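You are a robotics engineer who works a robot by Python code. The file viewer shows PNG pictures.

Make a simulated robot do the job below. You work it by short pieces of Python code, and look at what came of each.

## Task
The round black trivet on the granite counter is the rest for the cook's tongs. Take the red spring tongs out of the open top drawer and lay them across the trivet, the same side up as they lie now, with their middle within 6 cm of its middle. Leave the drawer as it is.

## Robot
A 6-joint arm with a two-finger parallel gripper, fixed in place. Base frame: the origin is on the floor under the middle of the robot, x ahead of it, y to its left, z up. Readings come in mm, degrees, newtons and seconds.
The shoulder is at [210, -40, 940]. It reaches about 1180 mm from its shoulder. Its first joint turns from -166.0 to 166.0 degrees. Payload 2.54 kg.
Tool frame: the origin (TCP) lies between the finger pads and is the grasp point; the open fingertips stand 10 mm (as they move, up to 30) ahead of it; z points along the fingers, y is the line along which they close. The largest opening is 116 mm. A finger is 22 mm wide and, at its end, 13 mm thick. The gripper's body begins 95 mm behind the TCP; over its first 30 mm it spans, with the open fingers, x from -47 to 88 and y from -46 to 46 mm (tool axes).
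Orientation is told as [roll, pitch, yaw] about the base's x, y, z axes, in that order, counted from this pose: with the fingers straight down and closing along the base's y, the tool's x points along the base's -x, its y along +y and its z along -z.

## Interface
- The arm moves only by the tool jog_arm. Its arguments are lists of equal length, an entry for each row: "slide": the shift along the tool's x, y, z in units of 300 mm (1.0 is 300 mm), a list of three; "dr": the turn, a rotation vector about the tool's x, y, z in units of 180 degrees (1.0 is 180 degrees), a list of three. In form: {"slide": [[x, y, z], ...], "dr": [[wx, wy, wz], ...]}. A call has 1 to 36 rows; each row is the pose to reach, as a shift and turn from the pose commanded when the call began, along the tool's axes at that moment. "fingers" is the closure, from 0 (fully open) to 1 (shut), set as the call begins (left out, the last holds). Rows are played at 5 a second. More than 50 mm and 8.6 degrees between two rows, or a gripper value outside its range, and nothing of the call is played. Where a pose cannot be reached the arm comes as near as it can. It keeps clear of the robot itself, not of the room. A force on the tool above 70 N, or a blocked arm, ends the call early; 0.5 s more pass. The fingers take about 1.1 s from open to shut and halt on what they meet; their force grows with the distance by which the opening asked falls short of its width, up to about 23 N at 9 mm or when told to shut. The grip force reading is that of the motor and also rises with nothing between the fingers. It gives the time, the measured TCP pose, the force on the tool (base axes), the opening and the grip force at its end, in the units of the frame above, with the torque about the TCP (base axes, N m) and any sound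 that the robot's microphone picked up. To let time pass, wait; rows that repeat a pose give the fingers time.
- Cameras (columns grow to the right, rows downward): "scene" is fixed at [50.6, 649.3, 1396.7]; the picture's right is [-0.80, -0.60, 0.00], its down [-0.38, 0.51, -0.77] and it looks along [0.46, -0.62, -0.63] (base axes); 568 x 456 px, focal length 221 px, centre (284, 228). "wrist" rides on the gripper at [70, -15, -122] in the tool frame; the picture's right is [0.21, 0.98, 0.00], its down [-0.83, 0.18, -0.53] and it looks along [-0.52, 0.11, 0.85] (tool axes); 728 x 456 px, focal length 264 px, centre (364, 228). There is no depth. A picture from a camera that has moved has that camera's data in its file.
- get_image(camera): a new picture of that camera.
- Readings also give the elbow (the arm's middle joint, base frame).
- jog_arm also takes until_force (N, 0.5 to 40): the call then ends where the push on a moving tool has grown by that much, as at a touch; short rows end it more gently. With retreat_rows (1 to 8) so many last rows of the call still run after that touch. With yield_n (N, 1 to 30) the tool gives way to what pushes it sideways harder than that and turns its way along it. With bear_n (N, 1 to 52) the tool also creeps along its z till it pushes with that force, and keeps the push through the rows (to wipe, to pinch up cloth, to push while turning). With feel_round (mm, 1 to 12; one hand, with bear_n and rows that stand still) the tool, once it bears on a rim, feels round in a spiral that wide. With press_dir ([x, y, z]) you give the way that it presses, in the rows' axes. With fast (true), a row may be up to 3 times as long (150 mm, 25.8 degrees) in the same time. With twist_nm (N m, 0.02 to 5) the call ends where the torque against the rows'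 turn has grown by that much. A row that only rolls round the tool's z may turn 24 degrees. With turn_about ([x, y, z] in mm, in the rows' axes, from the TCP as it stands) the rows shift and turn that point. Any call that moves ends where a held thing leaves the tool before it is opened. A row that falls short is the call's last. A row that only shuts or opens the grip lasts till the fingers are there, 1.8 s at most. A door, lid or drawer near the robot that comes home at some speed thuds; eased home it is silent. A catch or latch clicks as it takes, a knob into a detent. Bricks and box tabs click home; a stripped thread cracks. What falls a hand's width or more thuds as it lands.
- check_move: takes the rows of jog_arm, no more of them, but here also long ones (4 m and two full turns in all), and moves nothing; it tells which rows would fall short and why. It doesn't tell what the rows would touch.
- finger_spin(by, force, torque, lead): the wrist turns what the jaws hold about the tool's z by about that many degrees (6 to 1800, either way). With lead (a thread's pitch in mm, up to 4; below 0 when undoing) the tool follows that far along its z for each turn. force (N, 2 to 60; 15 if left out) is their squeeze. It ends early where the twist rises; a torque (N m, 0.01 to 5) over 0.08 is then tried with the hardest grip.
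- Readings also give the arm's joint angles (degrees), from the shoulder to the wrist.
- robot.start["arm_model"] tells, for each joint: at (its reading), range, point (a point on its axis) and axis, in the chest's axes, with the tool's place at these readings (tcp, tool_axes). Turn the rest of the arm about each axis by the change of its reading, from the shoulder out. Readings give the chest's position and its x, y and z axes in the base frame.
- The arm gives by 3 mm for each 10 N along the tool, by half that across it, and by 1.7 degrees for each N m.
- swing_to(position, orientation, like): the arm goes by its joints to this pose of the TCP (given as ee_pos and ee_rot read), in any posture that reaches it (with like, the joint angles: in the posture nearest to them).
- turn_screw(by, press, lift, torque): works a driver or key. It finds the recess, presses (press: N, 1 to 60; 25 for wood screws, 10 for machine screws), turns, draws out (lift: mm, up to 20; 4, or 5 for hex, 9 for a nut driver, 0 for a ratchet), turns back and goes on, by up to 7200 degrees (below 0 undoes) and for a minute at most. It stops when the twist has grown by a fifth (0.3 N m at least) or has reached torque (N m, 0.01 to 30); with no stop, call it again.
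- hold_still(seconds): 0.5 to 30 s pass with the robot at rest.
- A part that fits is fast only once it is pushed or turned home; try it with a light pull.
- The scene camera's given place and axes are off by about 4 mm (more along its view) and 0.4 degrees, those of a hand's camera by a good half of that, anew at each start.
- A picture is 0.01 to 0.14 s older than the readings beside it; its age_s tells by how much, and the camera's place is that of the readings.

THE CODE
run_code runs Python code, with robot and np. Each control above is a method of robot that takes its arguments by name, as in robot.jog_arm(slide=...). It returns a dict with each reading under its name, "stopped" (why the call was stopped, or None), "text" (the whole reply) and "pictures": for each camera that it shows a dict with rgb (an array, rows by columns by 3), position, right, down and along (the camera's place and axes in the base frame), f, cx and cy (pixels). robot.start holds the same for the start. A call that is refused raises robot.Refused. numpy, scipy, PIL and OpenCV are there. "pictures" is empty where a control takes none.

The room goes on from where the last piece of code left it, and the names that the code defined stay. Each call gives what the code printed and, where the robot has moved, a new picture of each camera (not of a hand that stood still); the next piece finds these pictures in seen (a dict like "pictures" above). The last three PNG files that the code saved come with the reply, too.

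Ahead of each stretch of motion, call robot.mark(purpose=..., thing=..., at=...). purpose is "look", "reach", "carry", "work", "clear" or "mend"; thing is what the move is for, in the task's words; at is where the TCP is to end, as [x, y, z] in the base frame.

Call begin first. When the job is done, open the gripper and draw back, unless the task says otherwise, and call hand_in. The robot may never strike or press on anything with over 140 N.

Request:
begin()

```text
The code runs in /workdir/runs/start0.
clock: 0.0
ee_pos: [229.4, 448.9, 1110.5]
ee_rot: [0.0, 0.0, 0.0]
force: [0.8, 0.0, -0.7]
ft_torque: [0.01, -0.01, 0.02]
width: 115.7
grip_force: 0.1
joint angles: [-87.8, -0.4, 0.0, 94.1, 0.0, 90.0, 87.8]
elbow: [209.4, -43.6, 1385.2]
chest position: [209.2, 1.1, 938.8]
chest axes: [[1.0, -0.0002, -0.0004], [0.0002, 1.0, -0.0008], [0.0004, 0.0008, 1.0]]
at 0 s; pictures: scene, wrist
```

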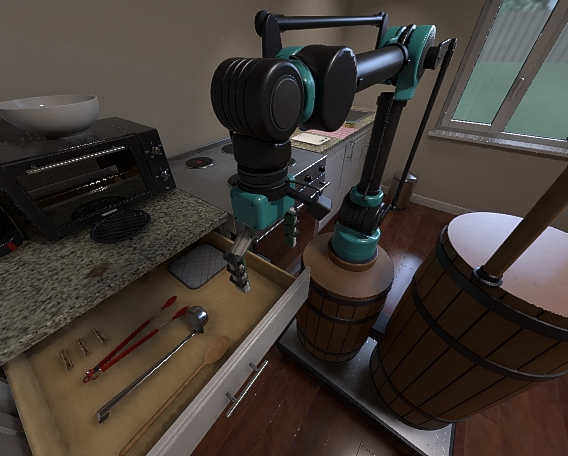

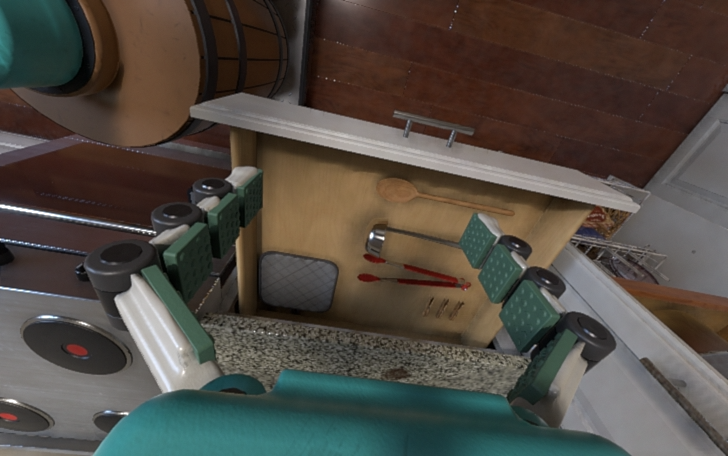

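```python
from PIL import Image
P=robot.start['pictures']
for k,v in P.items():
    print(k,{a:b for a,b in v.items() if a!='rgb'})
print({k:v for k,v in robot.start.items() if k not in('pictures','text')})
def crop(pic,box,s,name):
    im=Image.fromarray(np.asarray(pic['rgb']).astype('uint8')).crop(box)
    im=im.resize((im.width*s,im.height*s),Image.LANCZOS); im.save(name)
crop(P['scene'],(40,270,240,430),6,'a.png')
crop(P['wrist'],(330,200,510,330),6,'b.png')
crop(P['scene'],(0,130,240,300),5,'c.png')
```

```text
scene {'position': array([  50.6,  649.3, 1396.7]), 'right': array([-0.8017, -0.5977,  0.    ]), 'down': array([-0.3781,  0.5072, -0.7744]), 'along': array([ 0.4629, -0.6209, -0.6327]), 'f': 221.3, 'cx': 284.0, 'cy': 228.0, 'age_s': 0.036}
wrist {'position': array([ 158.4,  436.2, 1231.7]), 'right': array([-2.136e-01,  9.769e-01, -1.000e-04]), 'down': array([0.8261, 0.1808, 0.5336]), 'along': array([ 0.5214,  0.1138, -0.8457]), 'f': 263.5, 'cx': 364.0, 'cy': 228.0, 'age_s': 0.014}
{'stopped': None, 'clock': 0.0, 'ee_pos': [229.4, 448.9, 1110.5], 'ee_rot': [0.0, 0.0, 0.0], 'force': [0.8, 0.0, -0.7], 'ft_torque': [0.01, -0.01, 0.02], 'width': 115.7, 'grip_force': 0.1, 'joint angles': [-87.8, -0.4, 0.0, 94.1, 0.0, 90.0, 87.8], 'elbow': [209.4, -43.6, 1385.2], 'chest position': [209.2, 1.1, 938.8], 'chest axes': [[1.0, -0.0002, -0.0004], [0.0002, 1.0, -0.0008], [0.0004, 0.0008, 1.0]], 'arm_model': {'at': [-87.83, -0.45, 0.0, 94.12, 0.01, 89.98, 87.83], 'range': [[-164.0, 164.0], [-52.0, 84.0], [0.0, 0.0], [28.0, 167.0], [-164.0, 164.0], [-115.0, 115.0], [-172.0, 172.0]], 'point': [[-0.4, -40.6, -159.2], [-0.4, -40.7, 0.8], [-0.5, -41.9, 134.3], [-0.8, -44.5, 445.9], [14.2, 349.0, 417.9], [18.0, 448.9, 417.9], [18.0, 449.0, 352.9]], 'axis': [[0.0004, 0.0008, -1.0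], [0.0, 0.0, 0.0], [0.0, 0.0, 0.0], [0.0, 0.0, 0.0], [0.0379, 0.9993, 0.0008], [-0.9993, 0.0379, -0.0003], [0.0003, 0.0012, -1.0]], 'slides': [False, False, False, False, False, False, False], 'tcp': [18.1, 449.2, 172.9], 'tool_axes': [[-1.0, 0.0, -0.0003], [0.0, 1.0, 0.0012], [0.0003, 0.0012, -1.0]]}}
at 0 s; pictures: a.png, b.png, c.png
```

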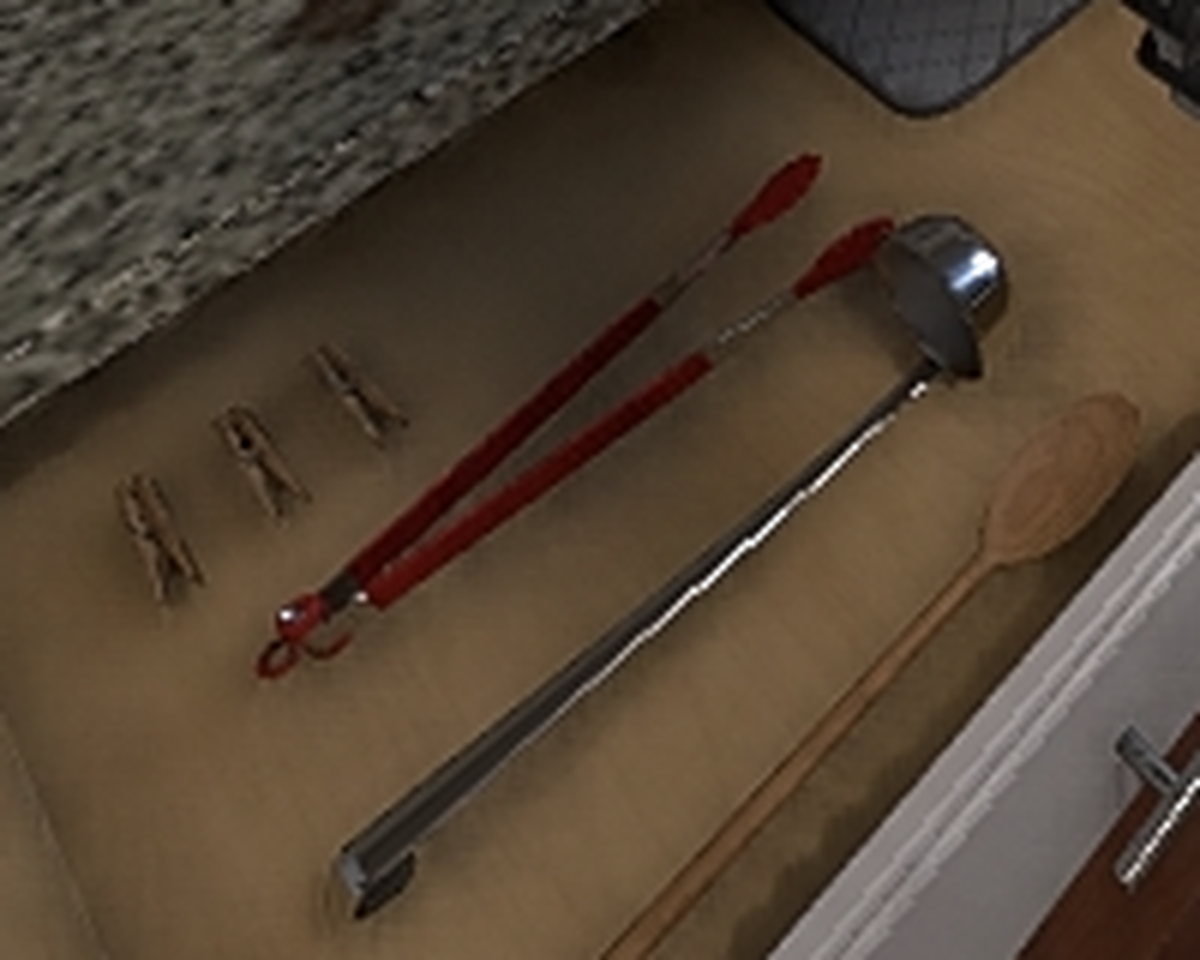

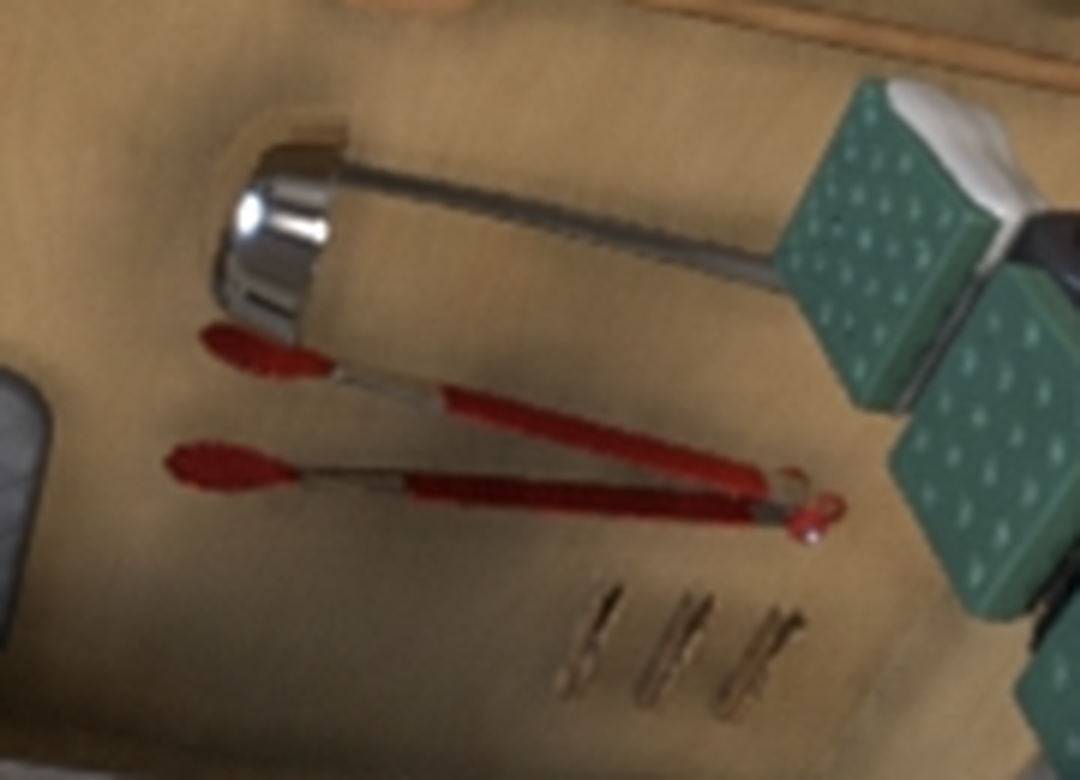

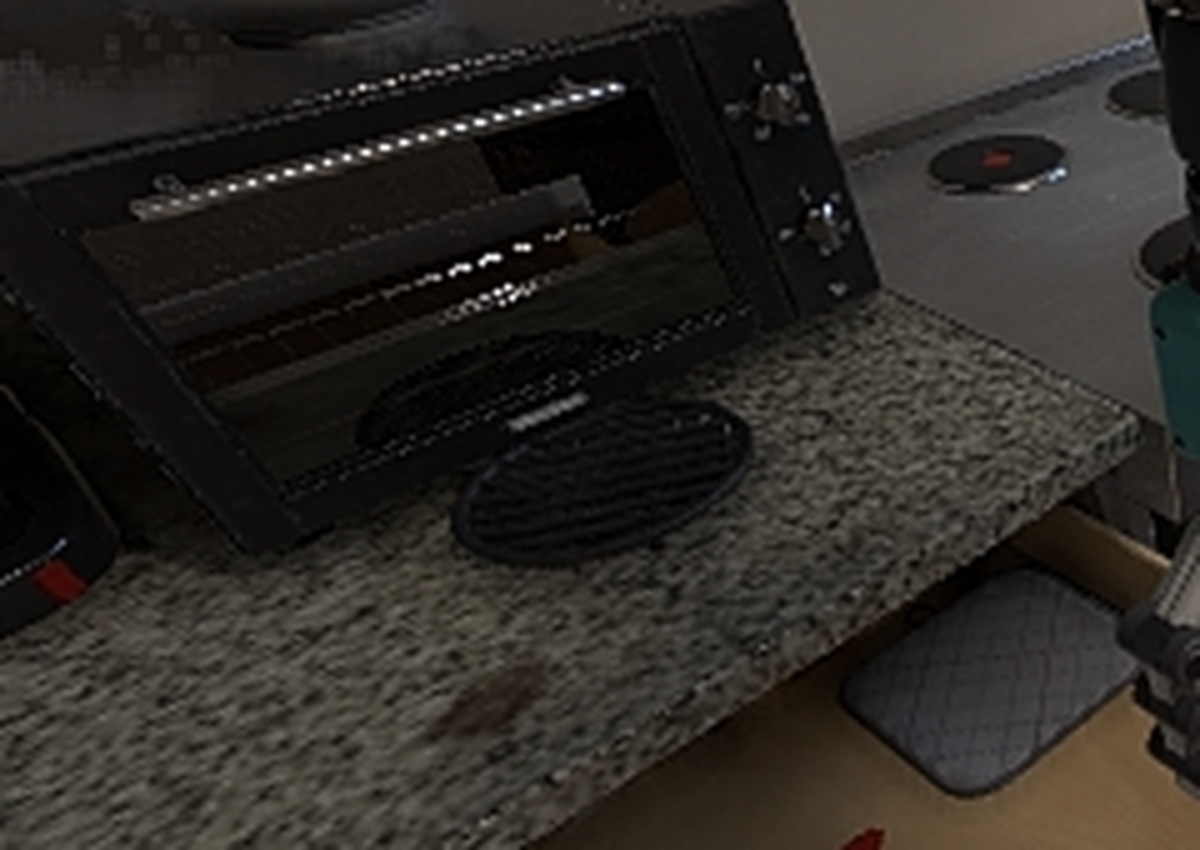

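```python
def ray(p,u,v):
    d=np.array(p['along'])+np.array(p['right'])*(u-p['cx'])/p['f']+np.array(p['down'])*(v-p['cy'])/p['f']
    return np.array(p['position'],float),d/np.linalg.norm(d)
def tri(*obs):
    A=np.zeros((3,3));b=np.zeros(3);R=[]
    for p,u,v in obs:
        o,d=ray(p,u,v);M=np.eye(3)-np.outer(d,d);A+=M;b+=M@o;R.append((o,M))
    x=np.linalg.solve(A,b)
    return x.round(1),[round(float(np.linalg.norm(M@(x-o))),1) for o,M in R]
def onz(p,u,v,z):
    o,d=ray(p,u,v);return (o+d*(z-o[2])/d[2]).round(1)
def proj(p,x):
    d=np.array(x,float)-p['position'];w=d@p['along']
    return np.array([p['cx']+p['f']*(d@p['right'])/w,p['cy']+p['f']*(d@p['down'])/w])
S0,W0=P['scene'],P['wrist']
a=lambda x,y:(S0,40+x/6,270+y/6)
b=lambda x,y:(W0,330+x/6,200+y/6)
c=lambda x,y:(S0,x/5,130+y/5)
for n,pa,pb in [('far tip',(820,158),(166,462)),('near tip',(893,222),(202,335)),('far head base',(733,236),(298,472)),('near head base',(797,292),(333,368)),('far grip',(655,305),(408,485)),('near grip',(708,362),(443,398)),('near grip end',(372,595),(765,482)),('pivot',(288,615),(812,536)),('ring',(275,660),(830,505)),('ladle joint',(935,365),(340,175)),('peg1',(355,395),(592,640)),('peg2',(258,455),(677,650)),('peg3',(155,535),(760,662))]:
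    print(n,*tri(a(*pa),b(*pb)))
print('stain',tri(c(492,697),(W0,397,373)))
crop(W0,(180,230,540,410),4,'a.png')
crop(S0,(150,210,330,420),5,'b.png')
crop(W0,(170,70,660,260),3,'c.png')
```

```text
far tip [605.  517.8 740.4] [0.8, 0.8]
near tip [535.  517.7 742.8] [0.5, 0.5]
far head base [601.  573.5 738. ] [0.7, 0.7]
near head base [539.2 571.7 744.1] [0.3, 0.3]
far grip [594.  619.1 742.1] [1.1, 1.1]
near grip [543.3 618.8 743.8] [1.7, 1.7]
near grip end [557.9 761.2 747.5] [0.3, 0.3]
pivot [570.  783.4 759.9] [1.0, 1.0]
ring [568.6 797.  741.8] [0.0, 0.0]
ladle joint [453.  551.9 739.9] [0.8, 0.8]
peg1 [675.3 731.5 733.6] [1.6, 1.6]
peg2 [673.7 770.5 737.1] [1.2, 1.2]
peg3 [674.3 812.4 734.7] [0.2, 0.2]
stain (array([719.8, 634.1, 906.5]), [1.2, 1.2])
at 0 s; pictures: a.png, b.png, c.png
```

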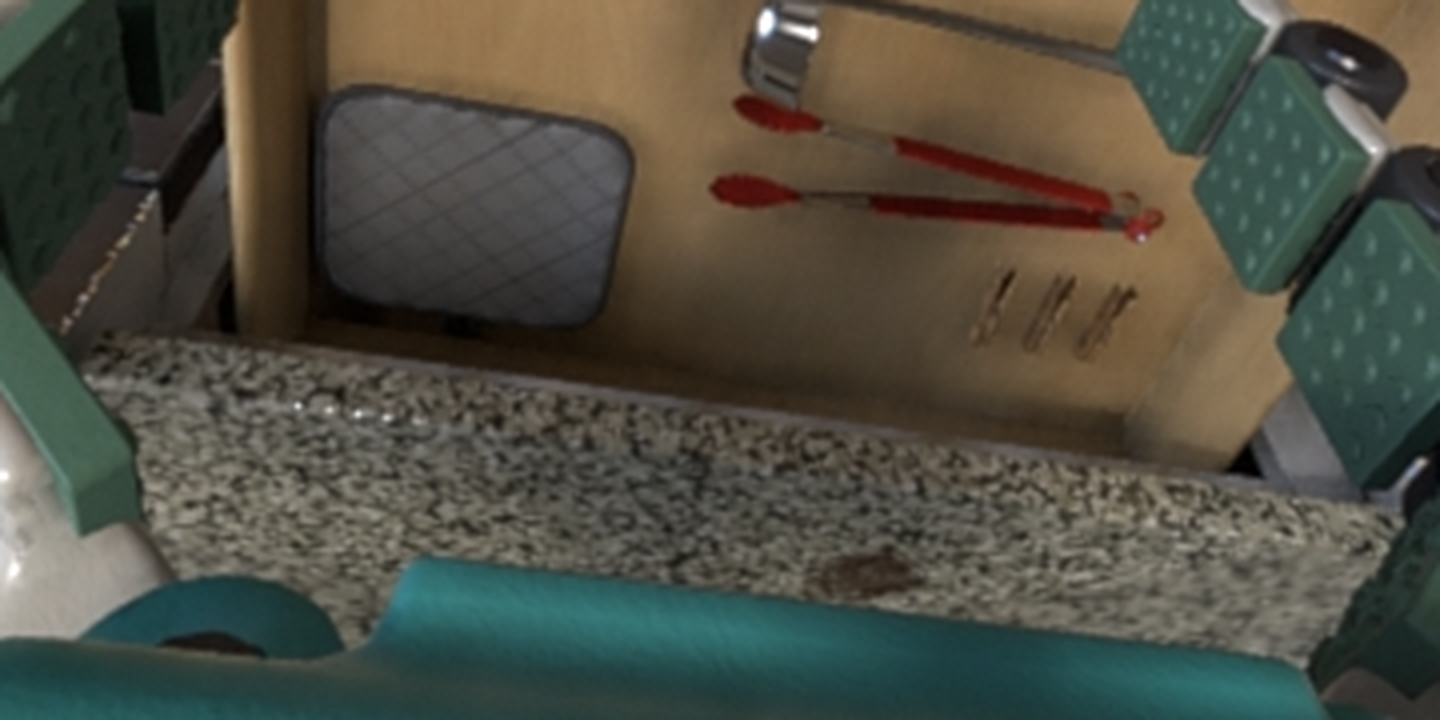

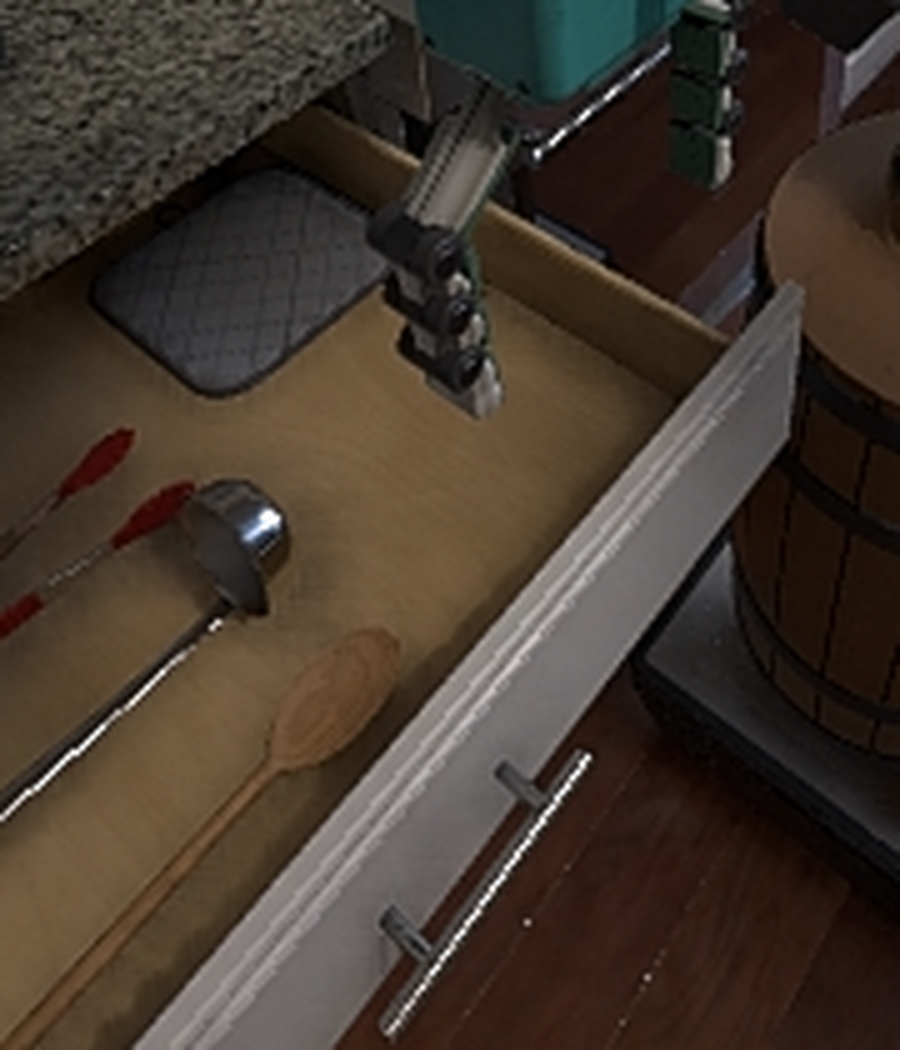

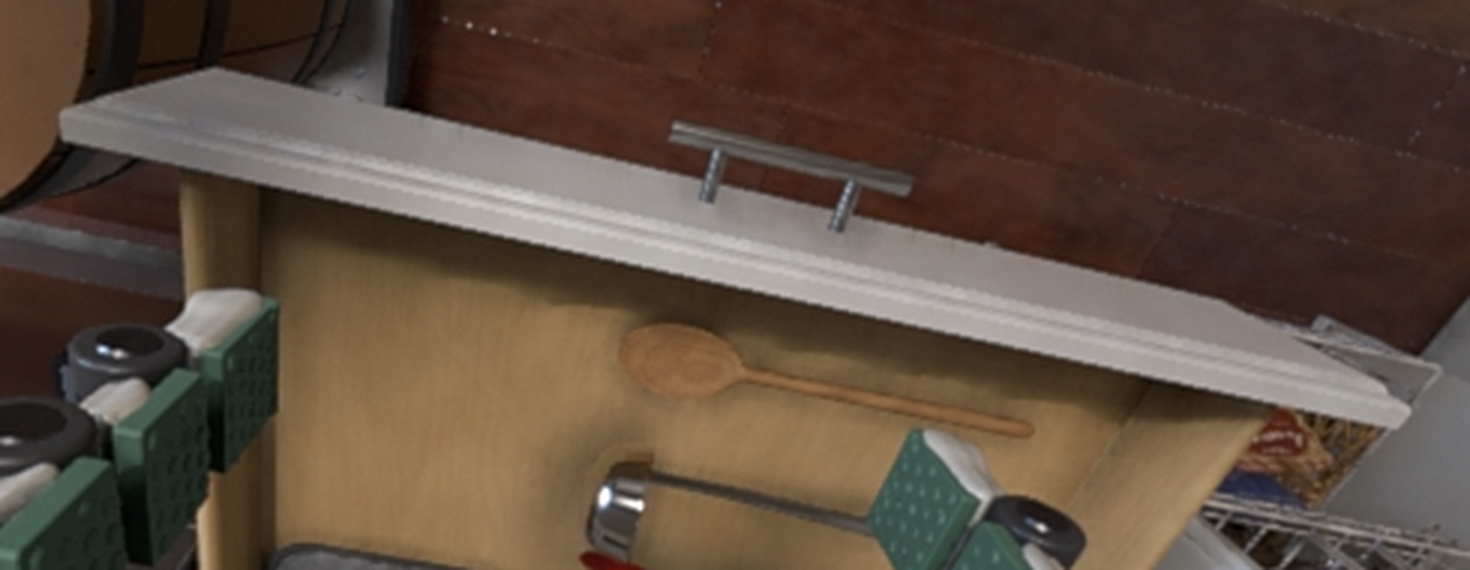

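```python
print('drawer corner',tri((S0,150+793/5,210+284/5),(W0,170+63/3,70+125/3)))
print('handle',tri((S0,150+585/5,210+755/5),(W0,170+672/3,70+130/3)),tri((S0,150+386/5,210+1030/5),(W0,170+912/3,70+185/3)))
for z in (900,906,912):
    print(z)
    print(' scene counter top edge',[onz(*c(*p),z) for p in [(1135,412),(850,585),(560,782)]])
    print(' wrist counter top edge',[onz(W0,180+x/4,230+y/4,z) for x,y in [(300,407),(390,417),(1000,495)]])
    print(' oven',[onz(*c(*p),z+10) for p in [(880,288),(255,555)]])
    pts=np.array([onz(*c(*p),z+12) for p in [(452,520),(480,470),(540,432),(620,402),(700,398),(750,430),(735,478),(660,525),(560,557),(490,552)]])
    A=np.c_[2*pts[:,:2],np.ones(len(pts))];s=np.linalg.lstsq(A,(pts[:,:2]**2).sum(1),rcond=None)[0]
    print(' trivet',s[:2],np.sqrt(s[2]+s[0]**2+s[1]**2),np.linalg.norm(pts[:,:2]-s[:2],axis=1).round())
def ortho(p,z,xr,yr,res=1.0,gain=1.0):
    import cv2
    xs=np.arange(xr[1],xr[0],-res);ys=np.arange(yr[1],yr[0],-res)
    X,Y=np.meshgrid(xs,ys,indexing='ij');D=np.stack([X,Y,np.full_like(X,z)],-1)-p['position']
    w=D@p['along'];u=p['cx']+p['f']*(D@p['right'])/w;v=p['cy']+p['f']*(D@p['down'])/w
    im=cv2.remap(np.asarray(p['rgb']).astype('uint8'),(u-.5).astype('f4'),(v-.5).astype('f4'),cv2.INTER_CUBIC)
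    im=(255*(im/255.)**(1/gain)).astype('uint8').copy()
    for x in range(int(np.ceil(xr[0]/50)*50),int(xr[1]),50):
        r=int((xr[1]-x)/res);cv2.line(im,(0,r),(12,r),(0,255,255));cv2.putText(im,str(x),(14,r+4),0,.4,(0,255,255))
        for y in range(int(np.ceil(yr[0]/50)*50),int(yr[1]),50):
            cv2.circle(im,(int((yr[1]-y)/res),r),1,(0,255,255))
    for y in range(int(np.ceil(yr[0]/50)*50),int(yr[1]),50):
        q=int((yr[1]-y)/res);cv2.line(im,(q,0),(q,12),(0,255,255));cv2.putText(im,str(y),(q-12,24),0,.4,(0,255,255))
    return Image.fromarray(im)
ortho(S0,912,(550,1100),(150,900),.7,1.6).save('a.png')
ortho(S0,743,(380,720),(450,900),.4,1.3).save('b.png')
ortho(W0,743,(380,720),(450,900),.4,1.3).save('c.png')
```

```text
drawer corner (array([264. , 227.2, 856.8]), [3.1, 3.1])
handle (array([216.6, 497.6, 781.1]), [0.7, 0.7]) (array([214.7, 631.8, 785.2]), [0.5, 0.5])
900
 scene counter top edge [array([648.6, 217.4, 900. ]), array([649.8, 457.9, 900. ]), array([635.8, 635.9, 900. ])]
 wrist counter top edge [array([646.4, 321.8, 900. ]), array([644.8, 365.7, 900. ]), array([642.2, 685.8, 900. ])]
 oven [array([965.1, 231.5, 910. ]), array([972.6, 676.7, 910. ])]
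 trivet [878.57939521 498.50558236] 91.60365688381228 [93. 92. 90. 93. 92. 91. 94. 90. 93. 91.]
906
 scene counter top edge [array([641.4, 222.6, 906. ]), array([642.5, 460.2, 906. ]), array([628.7, 636.1, 906. ])]
 wrist counter top edge [array([637.6, 323.9, 906. ]), array([636., 367., 906.]), array([633.5, 681.3, 906. ])]
 oven [array([953.8, 236.6, 916. ]), array([961.2, 676.4, 916. ])]
 trivet [868.31599293 500.36732963] 90.46440788554348 [91. 91. 89. 92. 90. 89. 92. 88. 92. 90.]
912
 scene counter top edge [array([634.2, 227.8, 912. ]), array([635.3, 462.5, 912. ]), array([621.7, 636.3, 912. ])]
 wrist counter top edge [array([628.7, 326. , 912. ]), array([627.2, 368.3, 912. ]), array([624.7, 676.8, 912. ])]
 oven [array([942.5, 241.8, 922. ]), array([949.9, 676. , 922. ])]
 trivet [858.10068124 502.2292975 ] 89.33333972423598 [90. 90. 87. 91. 89. 88. 91. 87. 90. 88.]
at 0 s; pictures: a.png, b.png, c.png
```

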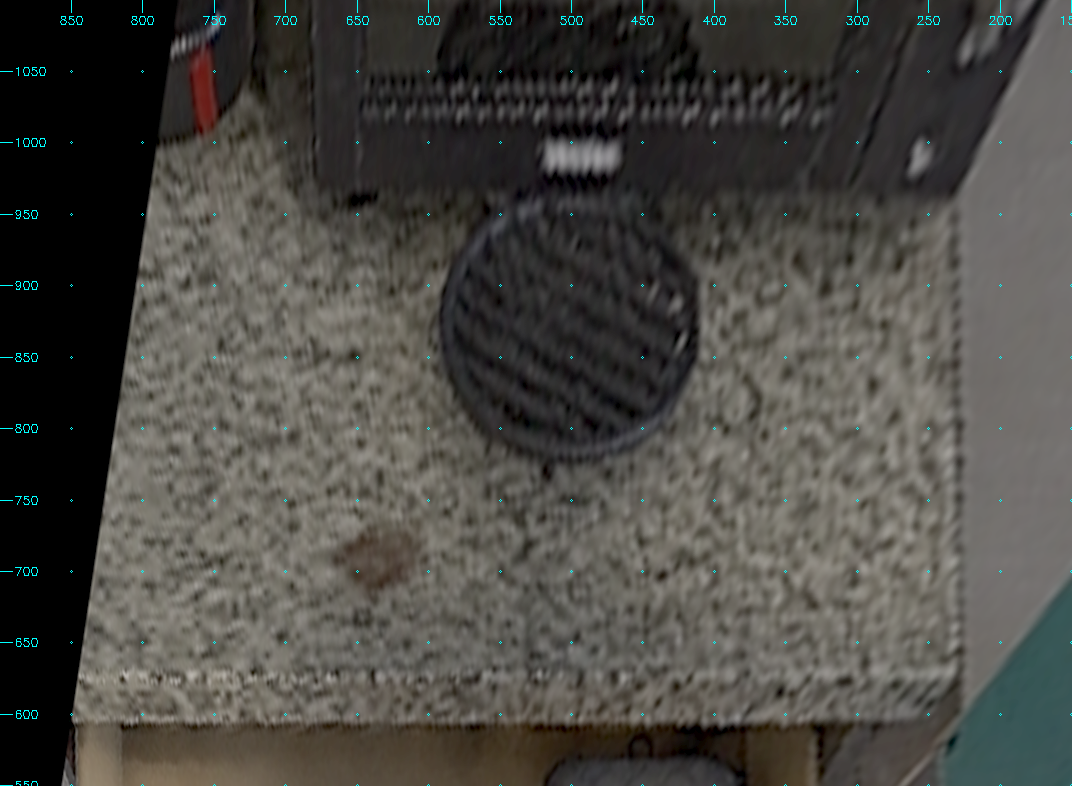

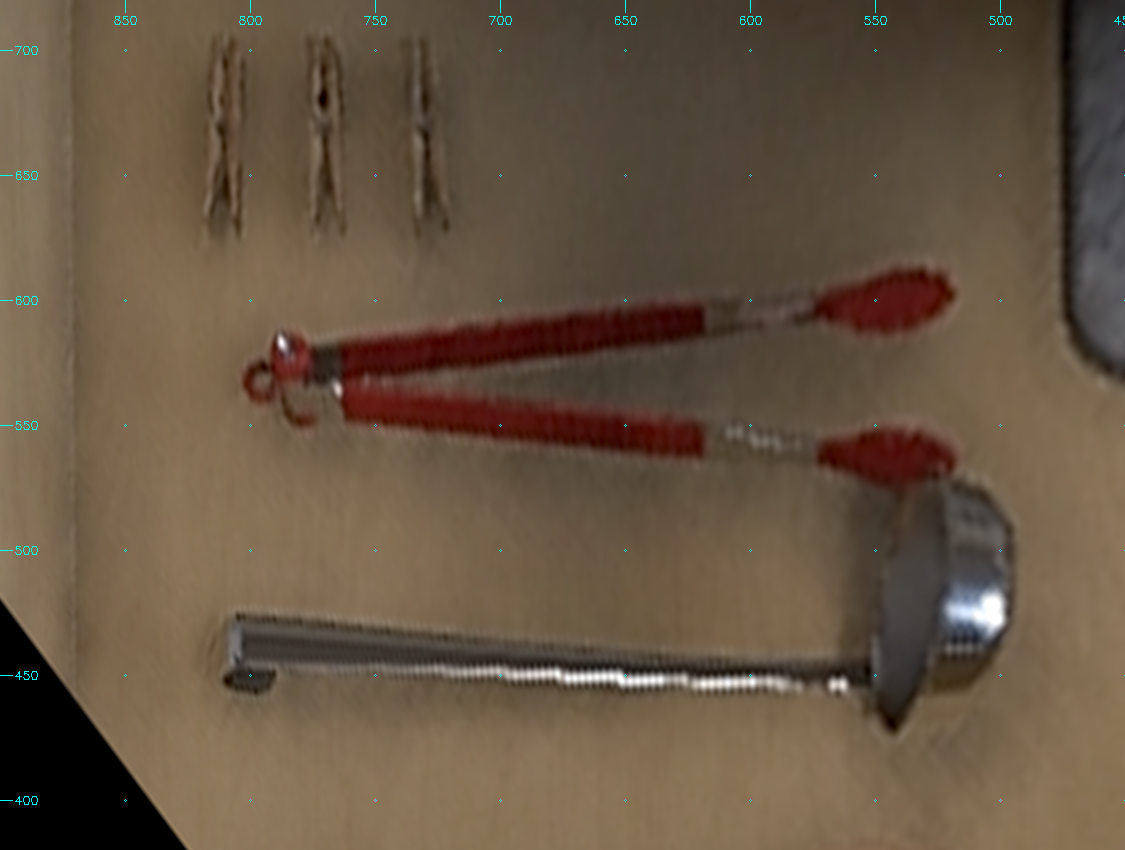

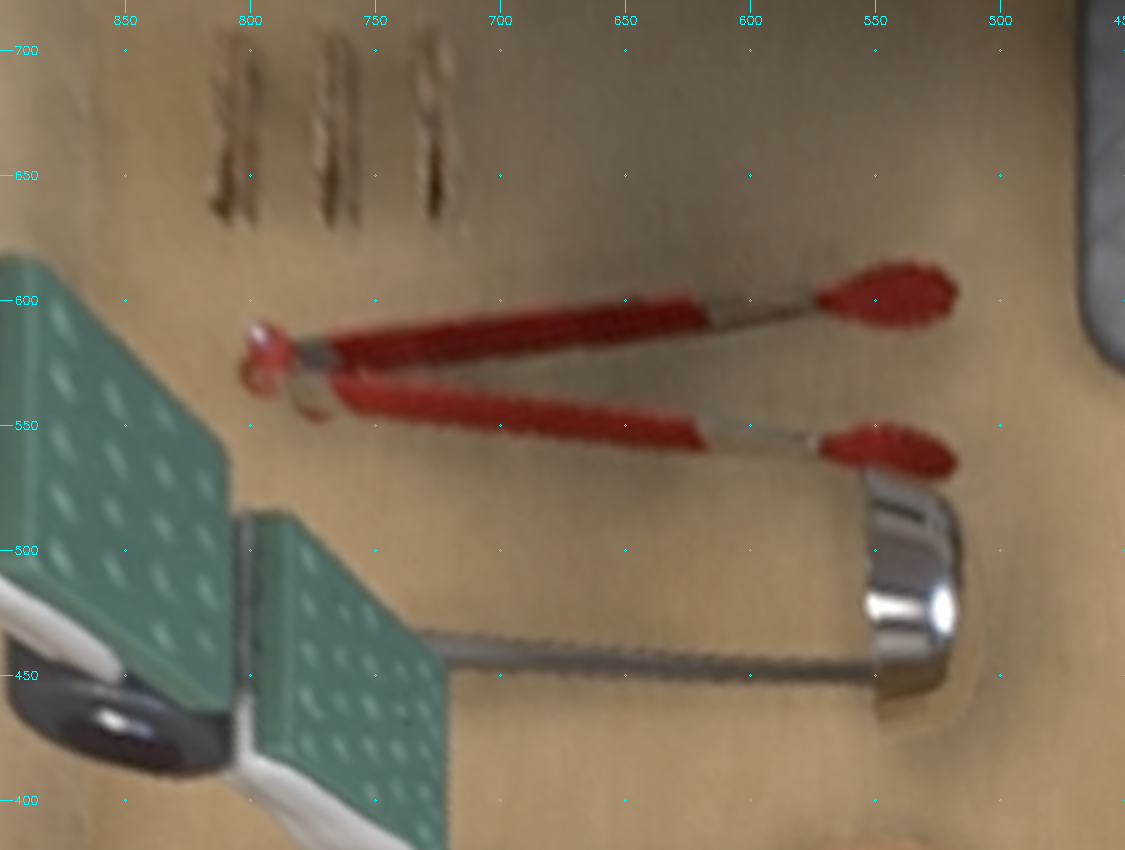

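```python
import cv2
from scipy.spatial.transform import Rotation as Rot
R0=np.diag([-1.,1,-1])
def Rof(rpy): return Rot.from_euler('xyz',rpy,degrees=True).as_matrix()@R0
def overlay(p,box,s,polys,name,gain=1.5):
    im=Image.fromarray(np.asarray(p['rgb']).astype('uint8')).crop(box)
    im=np.array(im.resize((im.width*s,im.height*s),Image.LANCZOS))
    im=(255*(im/255.)**(1/gain)).astype('uint8').copy()
    for pts,col in polys:
        q=np.array([(proj(p,x)-box[:2])*s for x in pts]).astype('i4')
        if len(q)==1: cv2.circle(im,tuple(int(t) for t in q[0]),3,col,-1)
        else: cv2.polylines(im,[q],False,col,1,cv2.LINE_AA)
    Image.fromarray(im).save(name)
T0=np.array(robot.start['ee_pos'])
tw=lambda v:T0+R0@np.array(v,float)
circ=lambda r,z:[tw([r*np.cos(t),r*np.sin(t),z]) for t in np.linspace(0,2*np.pi,40)]
rect=lambda z:[tw([x,y,z]) for x,y in [(-47,-46),(88,-46),(88,46),(-47,46),(-47,-46)]]
polys=[(rect(-95),(255,255,0)),(circ(45,-140),(255,0,0)),(circ(45,-180),(0,255,0)),([tw([0,0,0])],(255,0,255)),([tw([70,-15,-122])],(255,0,255)),([tw([-60,0,-245]),tw([60,0,-245])],(0,255,255)),([tw([0,-60,-245]),tw([0,60,-245])],(0,255,255))]
overlay(S0,(190,30,380,310),4,polys,'a.png')
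overlay(S0,(190,30,380,310),4,[],'b.png')
def onplane(p,u,v,pt,n):
    o,d=ray(p,u,v);n=np.array(n,float);return o+d*((np.array(pt)-o)@n)/(d@n)
for u,v,y in [(262,170,-58),(262,206,-58),(474,213,58),(459,243,58),(497,237,58),(474,268,58)]:
    print((R0.T@(onplane(W0,u,v,tw([0,y,0]),[0,1,0])-T0)).round(1))
overlay(S0,(0,80,200,270),5,[],'c.png',2.0)
```

```text
[  8.1 -58.   22.2]
[-15.7 -58.   23.1]
[17.7 58.  -0.1]
[-1.9 58.  -0.2]
[ 20.   58.  -25.8]
[ -0.8  58.  -22.7]
at 0 s; pictures: a.png, b.png, c.png
```

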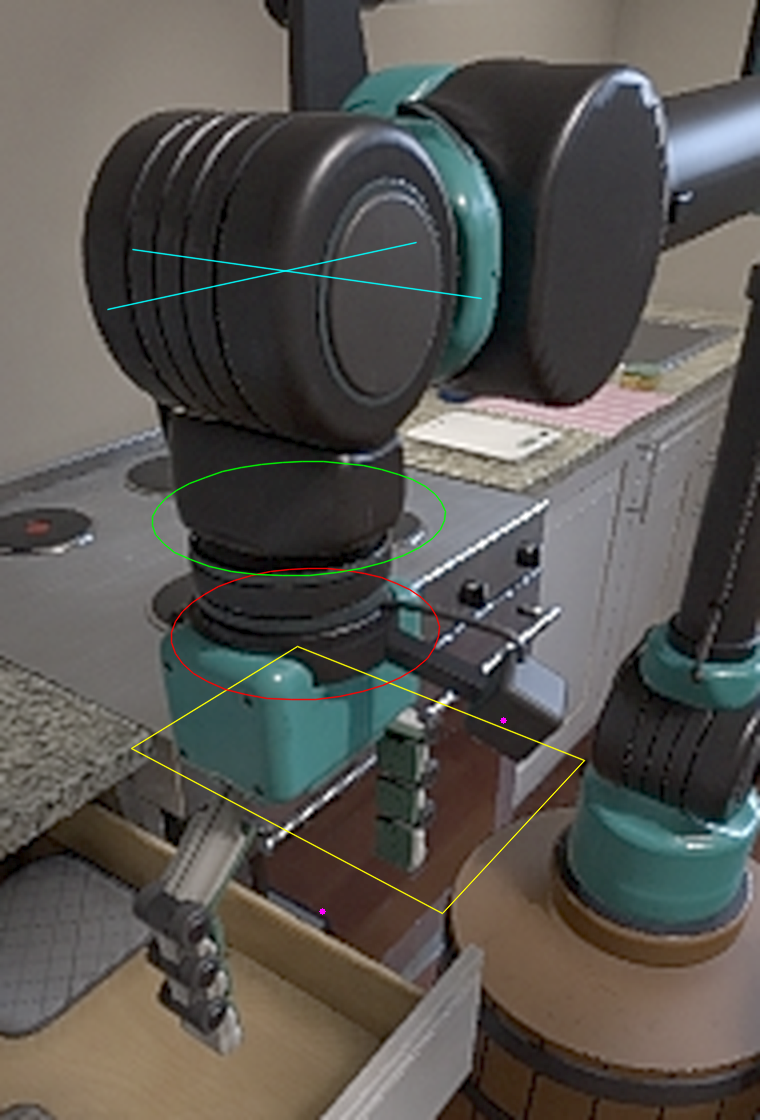

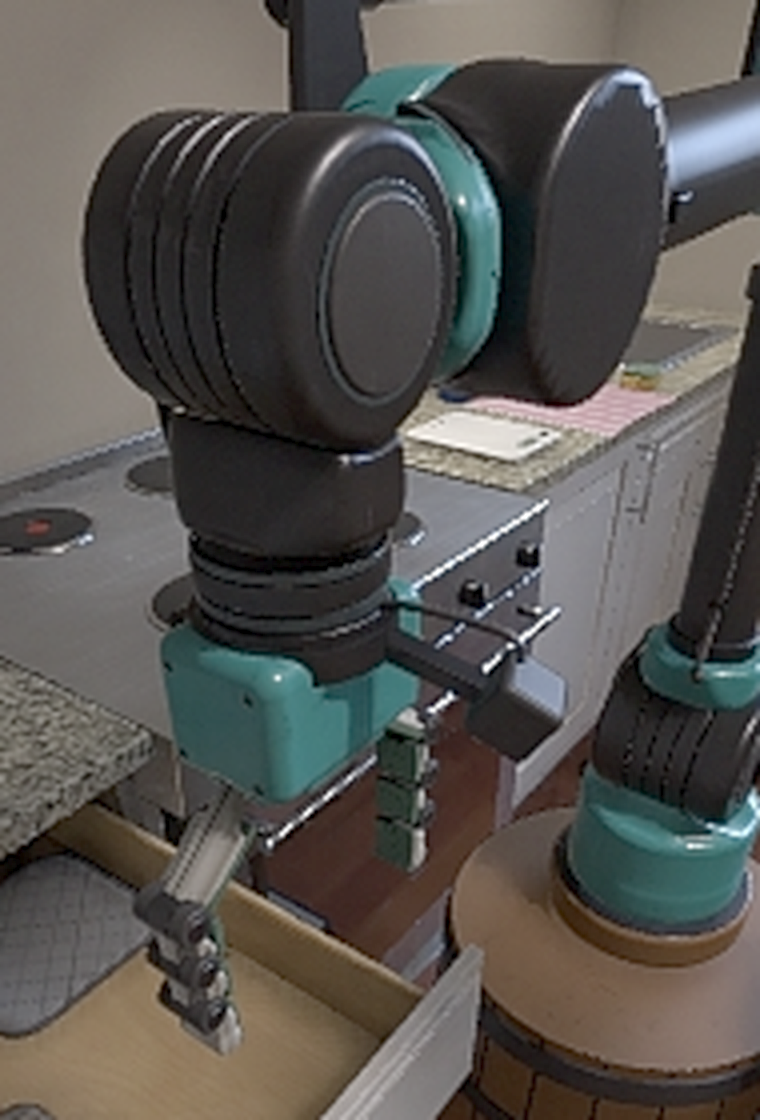

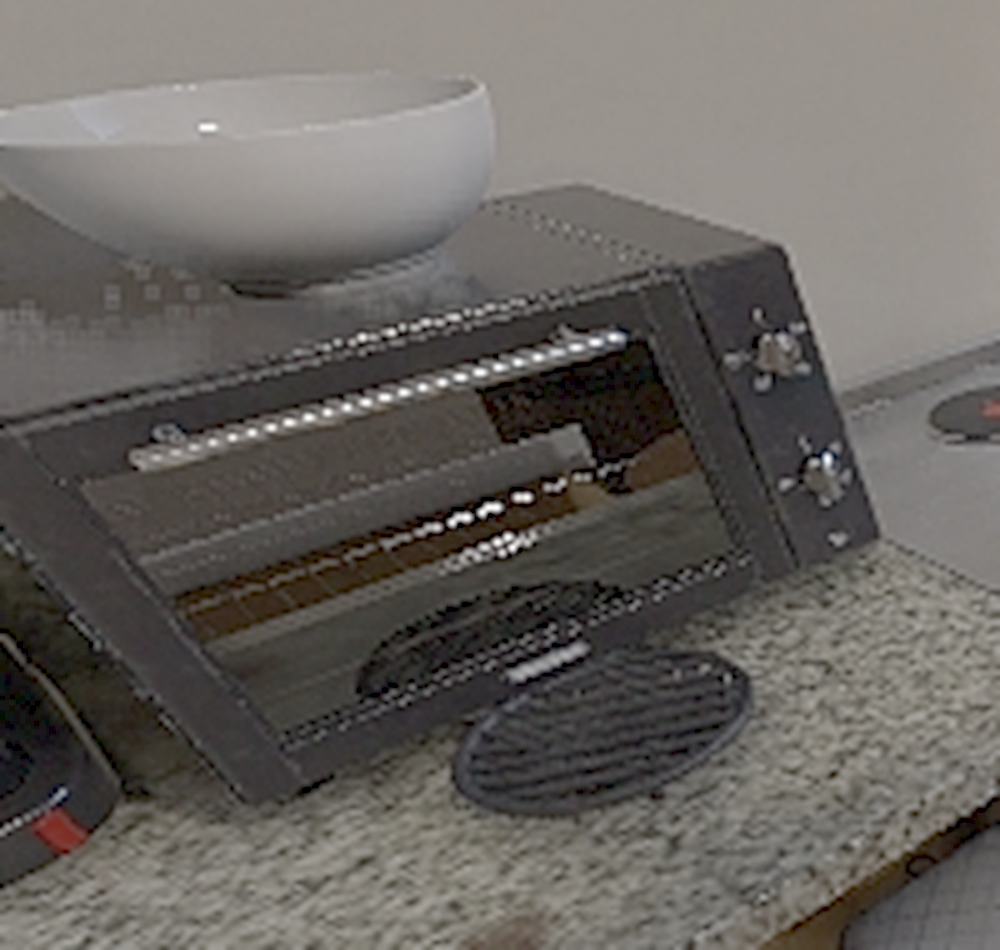

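```python
from scipy.interpolate import PchipInterpolator
cmd={'p':np.array(robot.start['ee_pos'],float),'R':Rof(robot.start['ee_rot'])}
def plan(wps,rpy=None,n=None,step=40,ang=7.5):
    p0,Ra=cmd['p'],cmd['R'];Rb=Ra if rpy is None else Rof(rpy)
    pts=np.array([p0]+[np.array(w,float) for w in wps])
    L=np.r_[0,np.cumsum(np.linalg.norm(np.diff(pts,axis=0),axis=1))]
    f=PchipInterpolator(L/L[-1],pts);rv=Rot.from_matrix(Ra.T@Rb).as_rotvec(degrees=True)
    for N in ([n] if n else range(2,37)):
        k=np.arange(N)+.5;v=np.minimum(1,np.minimum(k,N-k)/max(1.5,N*.25));s=np.cumsum(v)/v.sum()
        Pp=f(s);d=np.linalg.norm(np.diff(np.vstack([p0,Pp]),axis=0),axis=1).max()
        if d<=step and np.diff(np.r_[0,s]).max()*np.linalg.norm(rv)<=ang: break
    return dict(slide=((Pp-p0)@Ra/300).tolist(),dr=(s[:,None]*rv/180).tolist()),Pp,Rb
def go(wps,rpy=None,n=None,step=40,ang=7.5,**kw):
    rows,Pp,Rb=plan(wps,rpy,n,step,ang)
    r=robot.jog_arm(**rows,**kw)
    if r['stopped']: cmd['p']=np.array(r['ee_pos'],float);cmd['R']=Rof(r['ee_rot'])
    else: cmd['p']=Pp[-1];cmd['R']=Rb
    print(r['text']);return r
# reach check for the whole job
chk=[[540,672,950],[570,672,760],[540,672,1000],[855,512,1000],[855,512,945]]
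rv=Rot.from_matrix(cmd['R'].T@Rof([0,0,-90])).as_rotvec(degrees=True)/180
t=robot.check_move(slide=((np.array(chk)-cmd['p'])@cmd['R']/300).tolist(),dr=[rv.tolist()]*5)
print(t['text'])
print(plan([[540,672,950]],[0,0,-90])[1].round())
```

```text
every row is in reach
[[ 232.  451. 1109.]
 [ 241.  457. 1105.]
 [ 255.  467. 1097.]
 [ 275.  482. 1087.]
 [ 300.  499. 1074.]
 [ 324.  517. 1062.]
 [ 348.  534. 1049.]
 [ 373.  552. 1037.]
 [ 397.  569. 1024.]
 [ 421.  587. 1011.]
 [ 446.  604.  999.]
 [ 470.  622.  986.]
 [ 494.  639.  974.]
 [ 514.  653.  963.]
 [ 529.  664.  956.]
 [ 537.  670.  951.]
 [ 540.  672.  950.]]
at 0 s; pictures: scene, wrist
```

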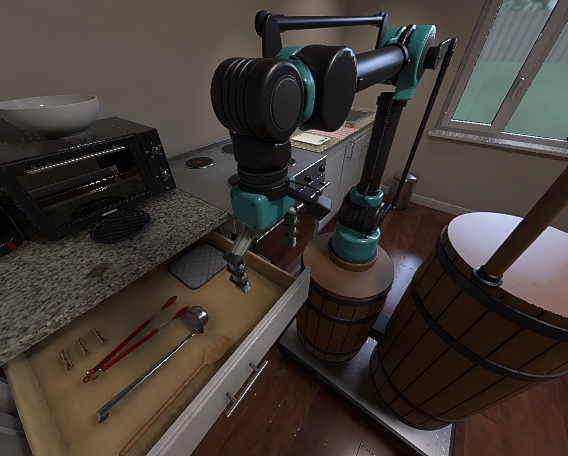

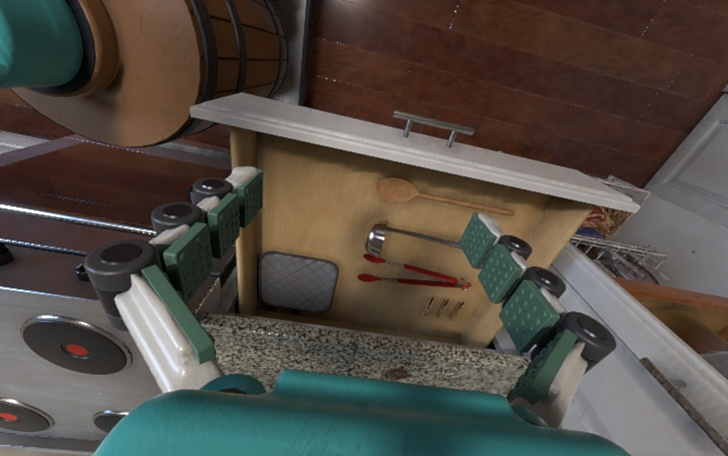

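```python
robot.mark(purpose='reach',thing='red spring tongs',at=[540,672,930])
r1=go([[540,672,930]],[0,0,-90],fingers=0.38)
```

```text
clock: 4.6
ee_pos: [538.6, 673.4, 931.4]
ee_rot: [0.1, 0.0, -89.8]
force: [0.5, -0.2, -0.3]
ft_torque: [0.0, -0.02, -0.01]
width: 71.9
grip_force: 0.1
joint angles: [-65.2, 42.1, 0.0, 103.3, -0.1, 89.9, 155.1]
elbow: [333.3, 231.5, 1271.3]
joints allow a turn about the tool's z of: [10.0, -320.0]
chest position: [210.3, 2.0, 939.0]
chest axes: [[1.0, 0.0, -0.0007], [0.0, 1.0, -0.0018], [0.0007, 0.0018, 1.0]]
at 5 s; pictures: scene, wrist
```

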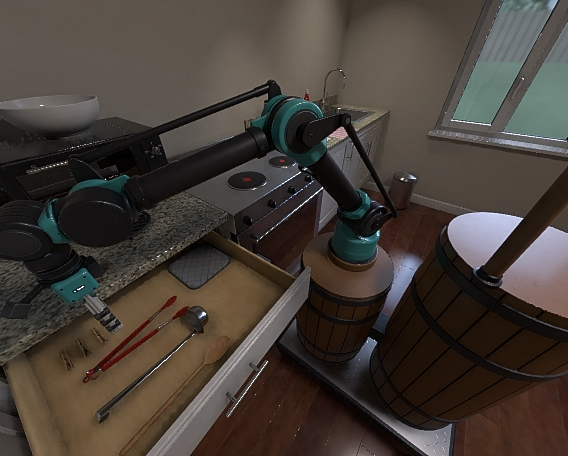

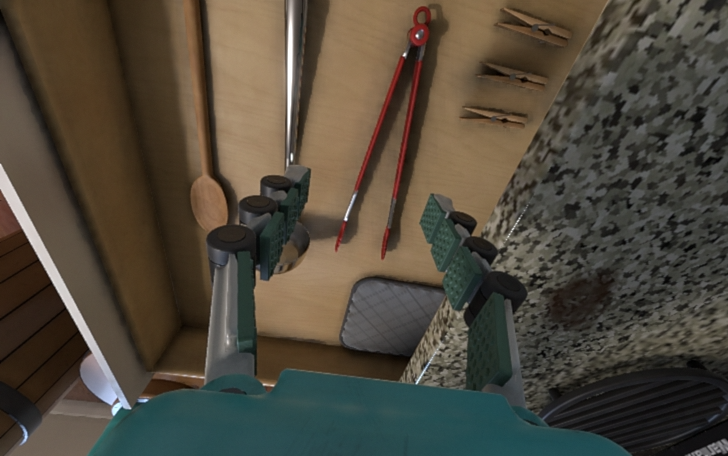

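```python
S1,W1=seen['scene'],seen['wrist']
print({a:b for a,b in W1.items() if a!='rgb'})
crop(W1,(260,0,580,280),4,'a.png')
ortho(W1,745,(400,720),(450,850),.35,1.2).save('b.png')
ortho(W1,908,(560,1000),(300,800),.45,1.4).save('c.png')
```

```text
{'position': array([ 523.6,  743.2, 1054. ]), 'right': array([0.9762, 0.217 , 0.0018]), 'down': array([ 0.1825, -0.8253,  0.5344]), 'along': array([ 0.1175, -0.5213, -0.8452]), 'f': 263.5, 'cx': 364.0, 'cy': 228.0, 'age_s': 0.018}
at 5 s; pictures: a.png, b.png, c.png
```

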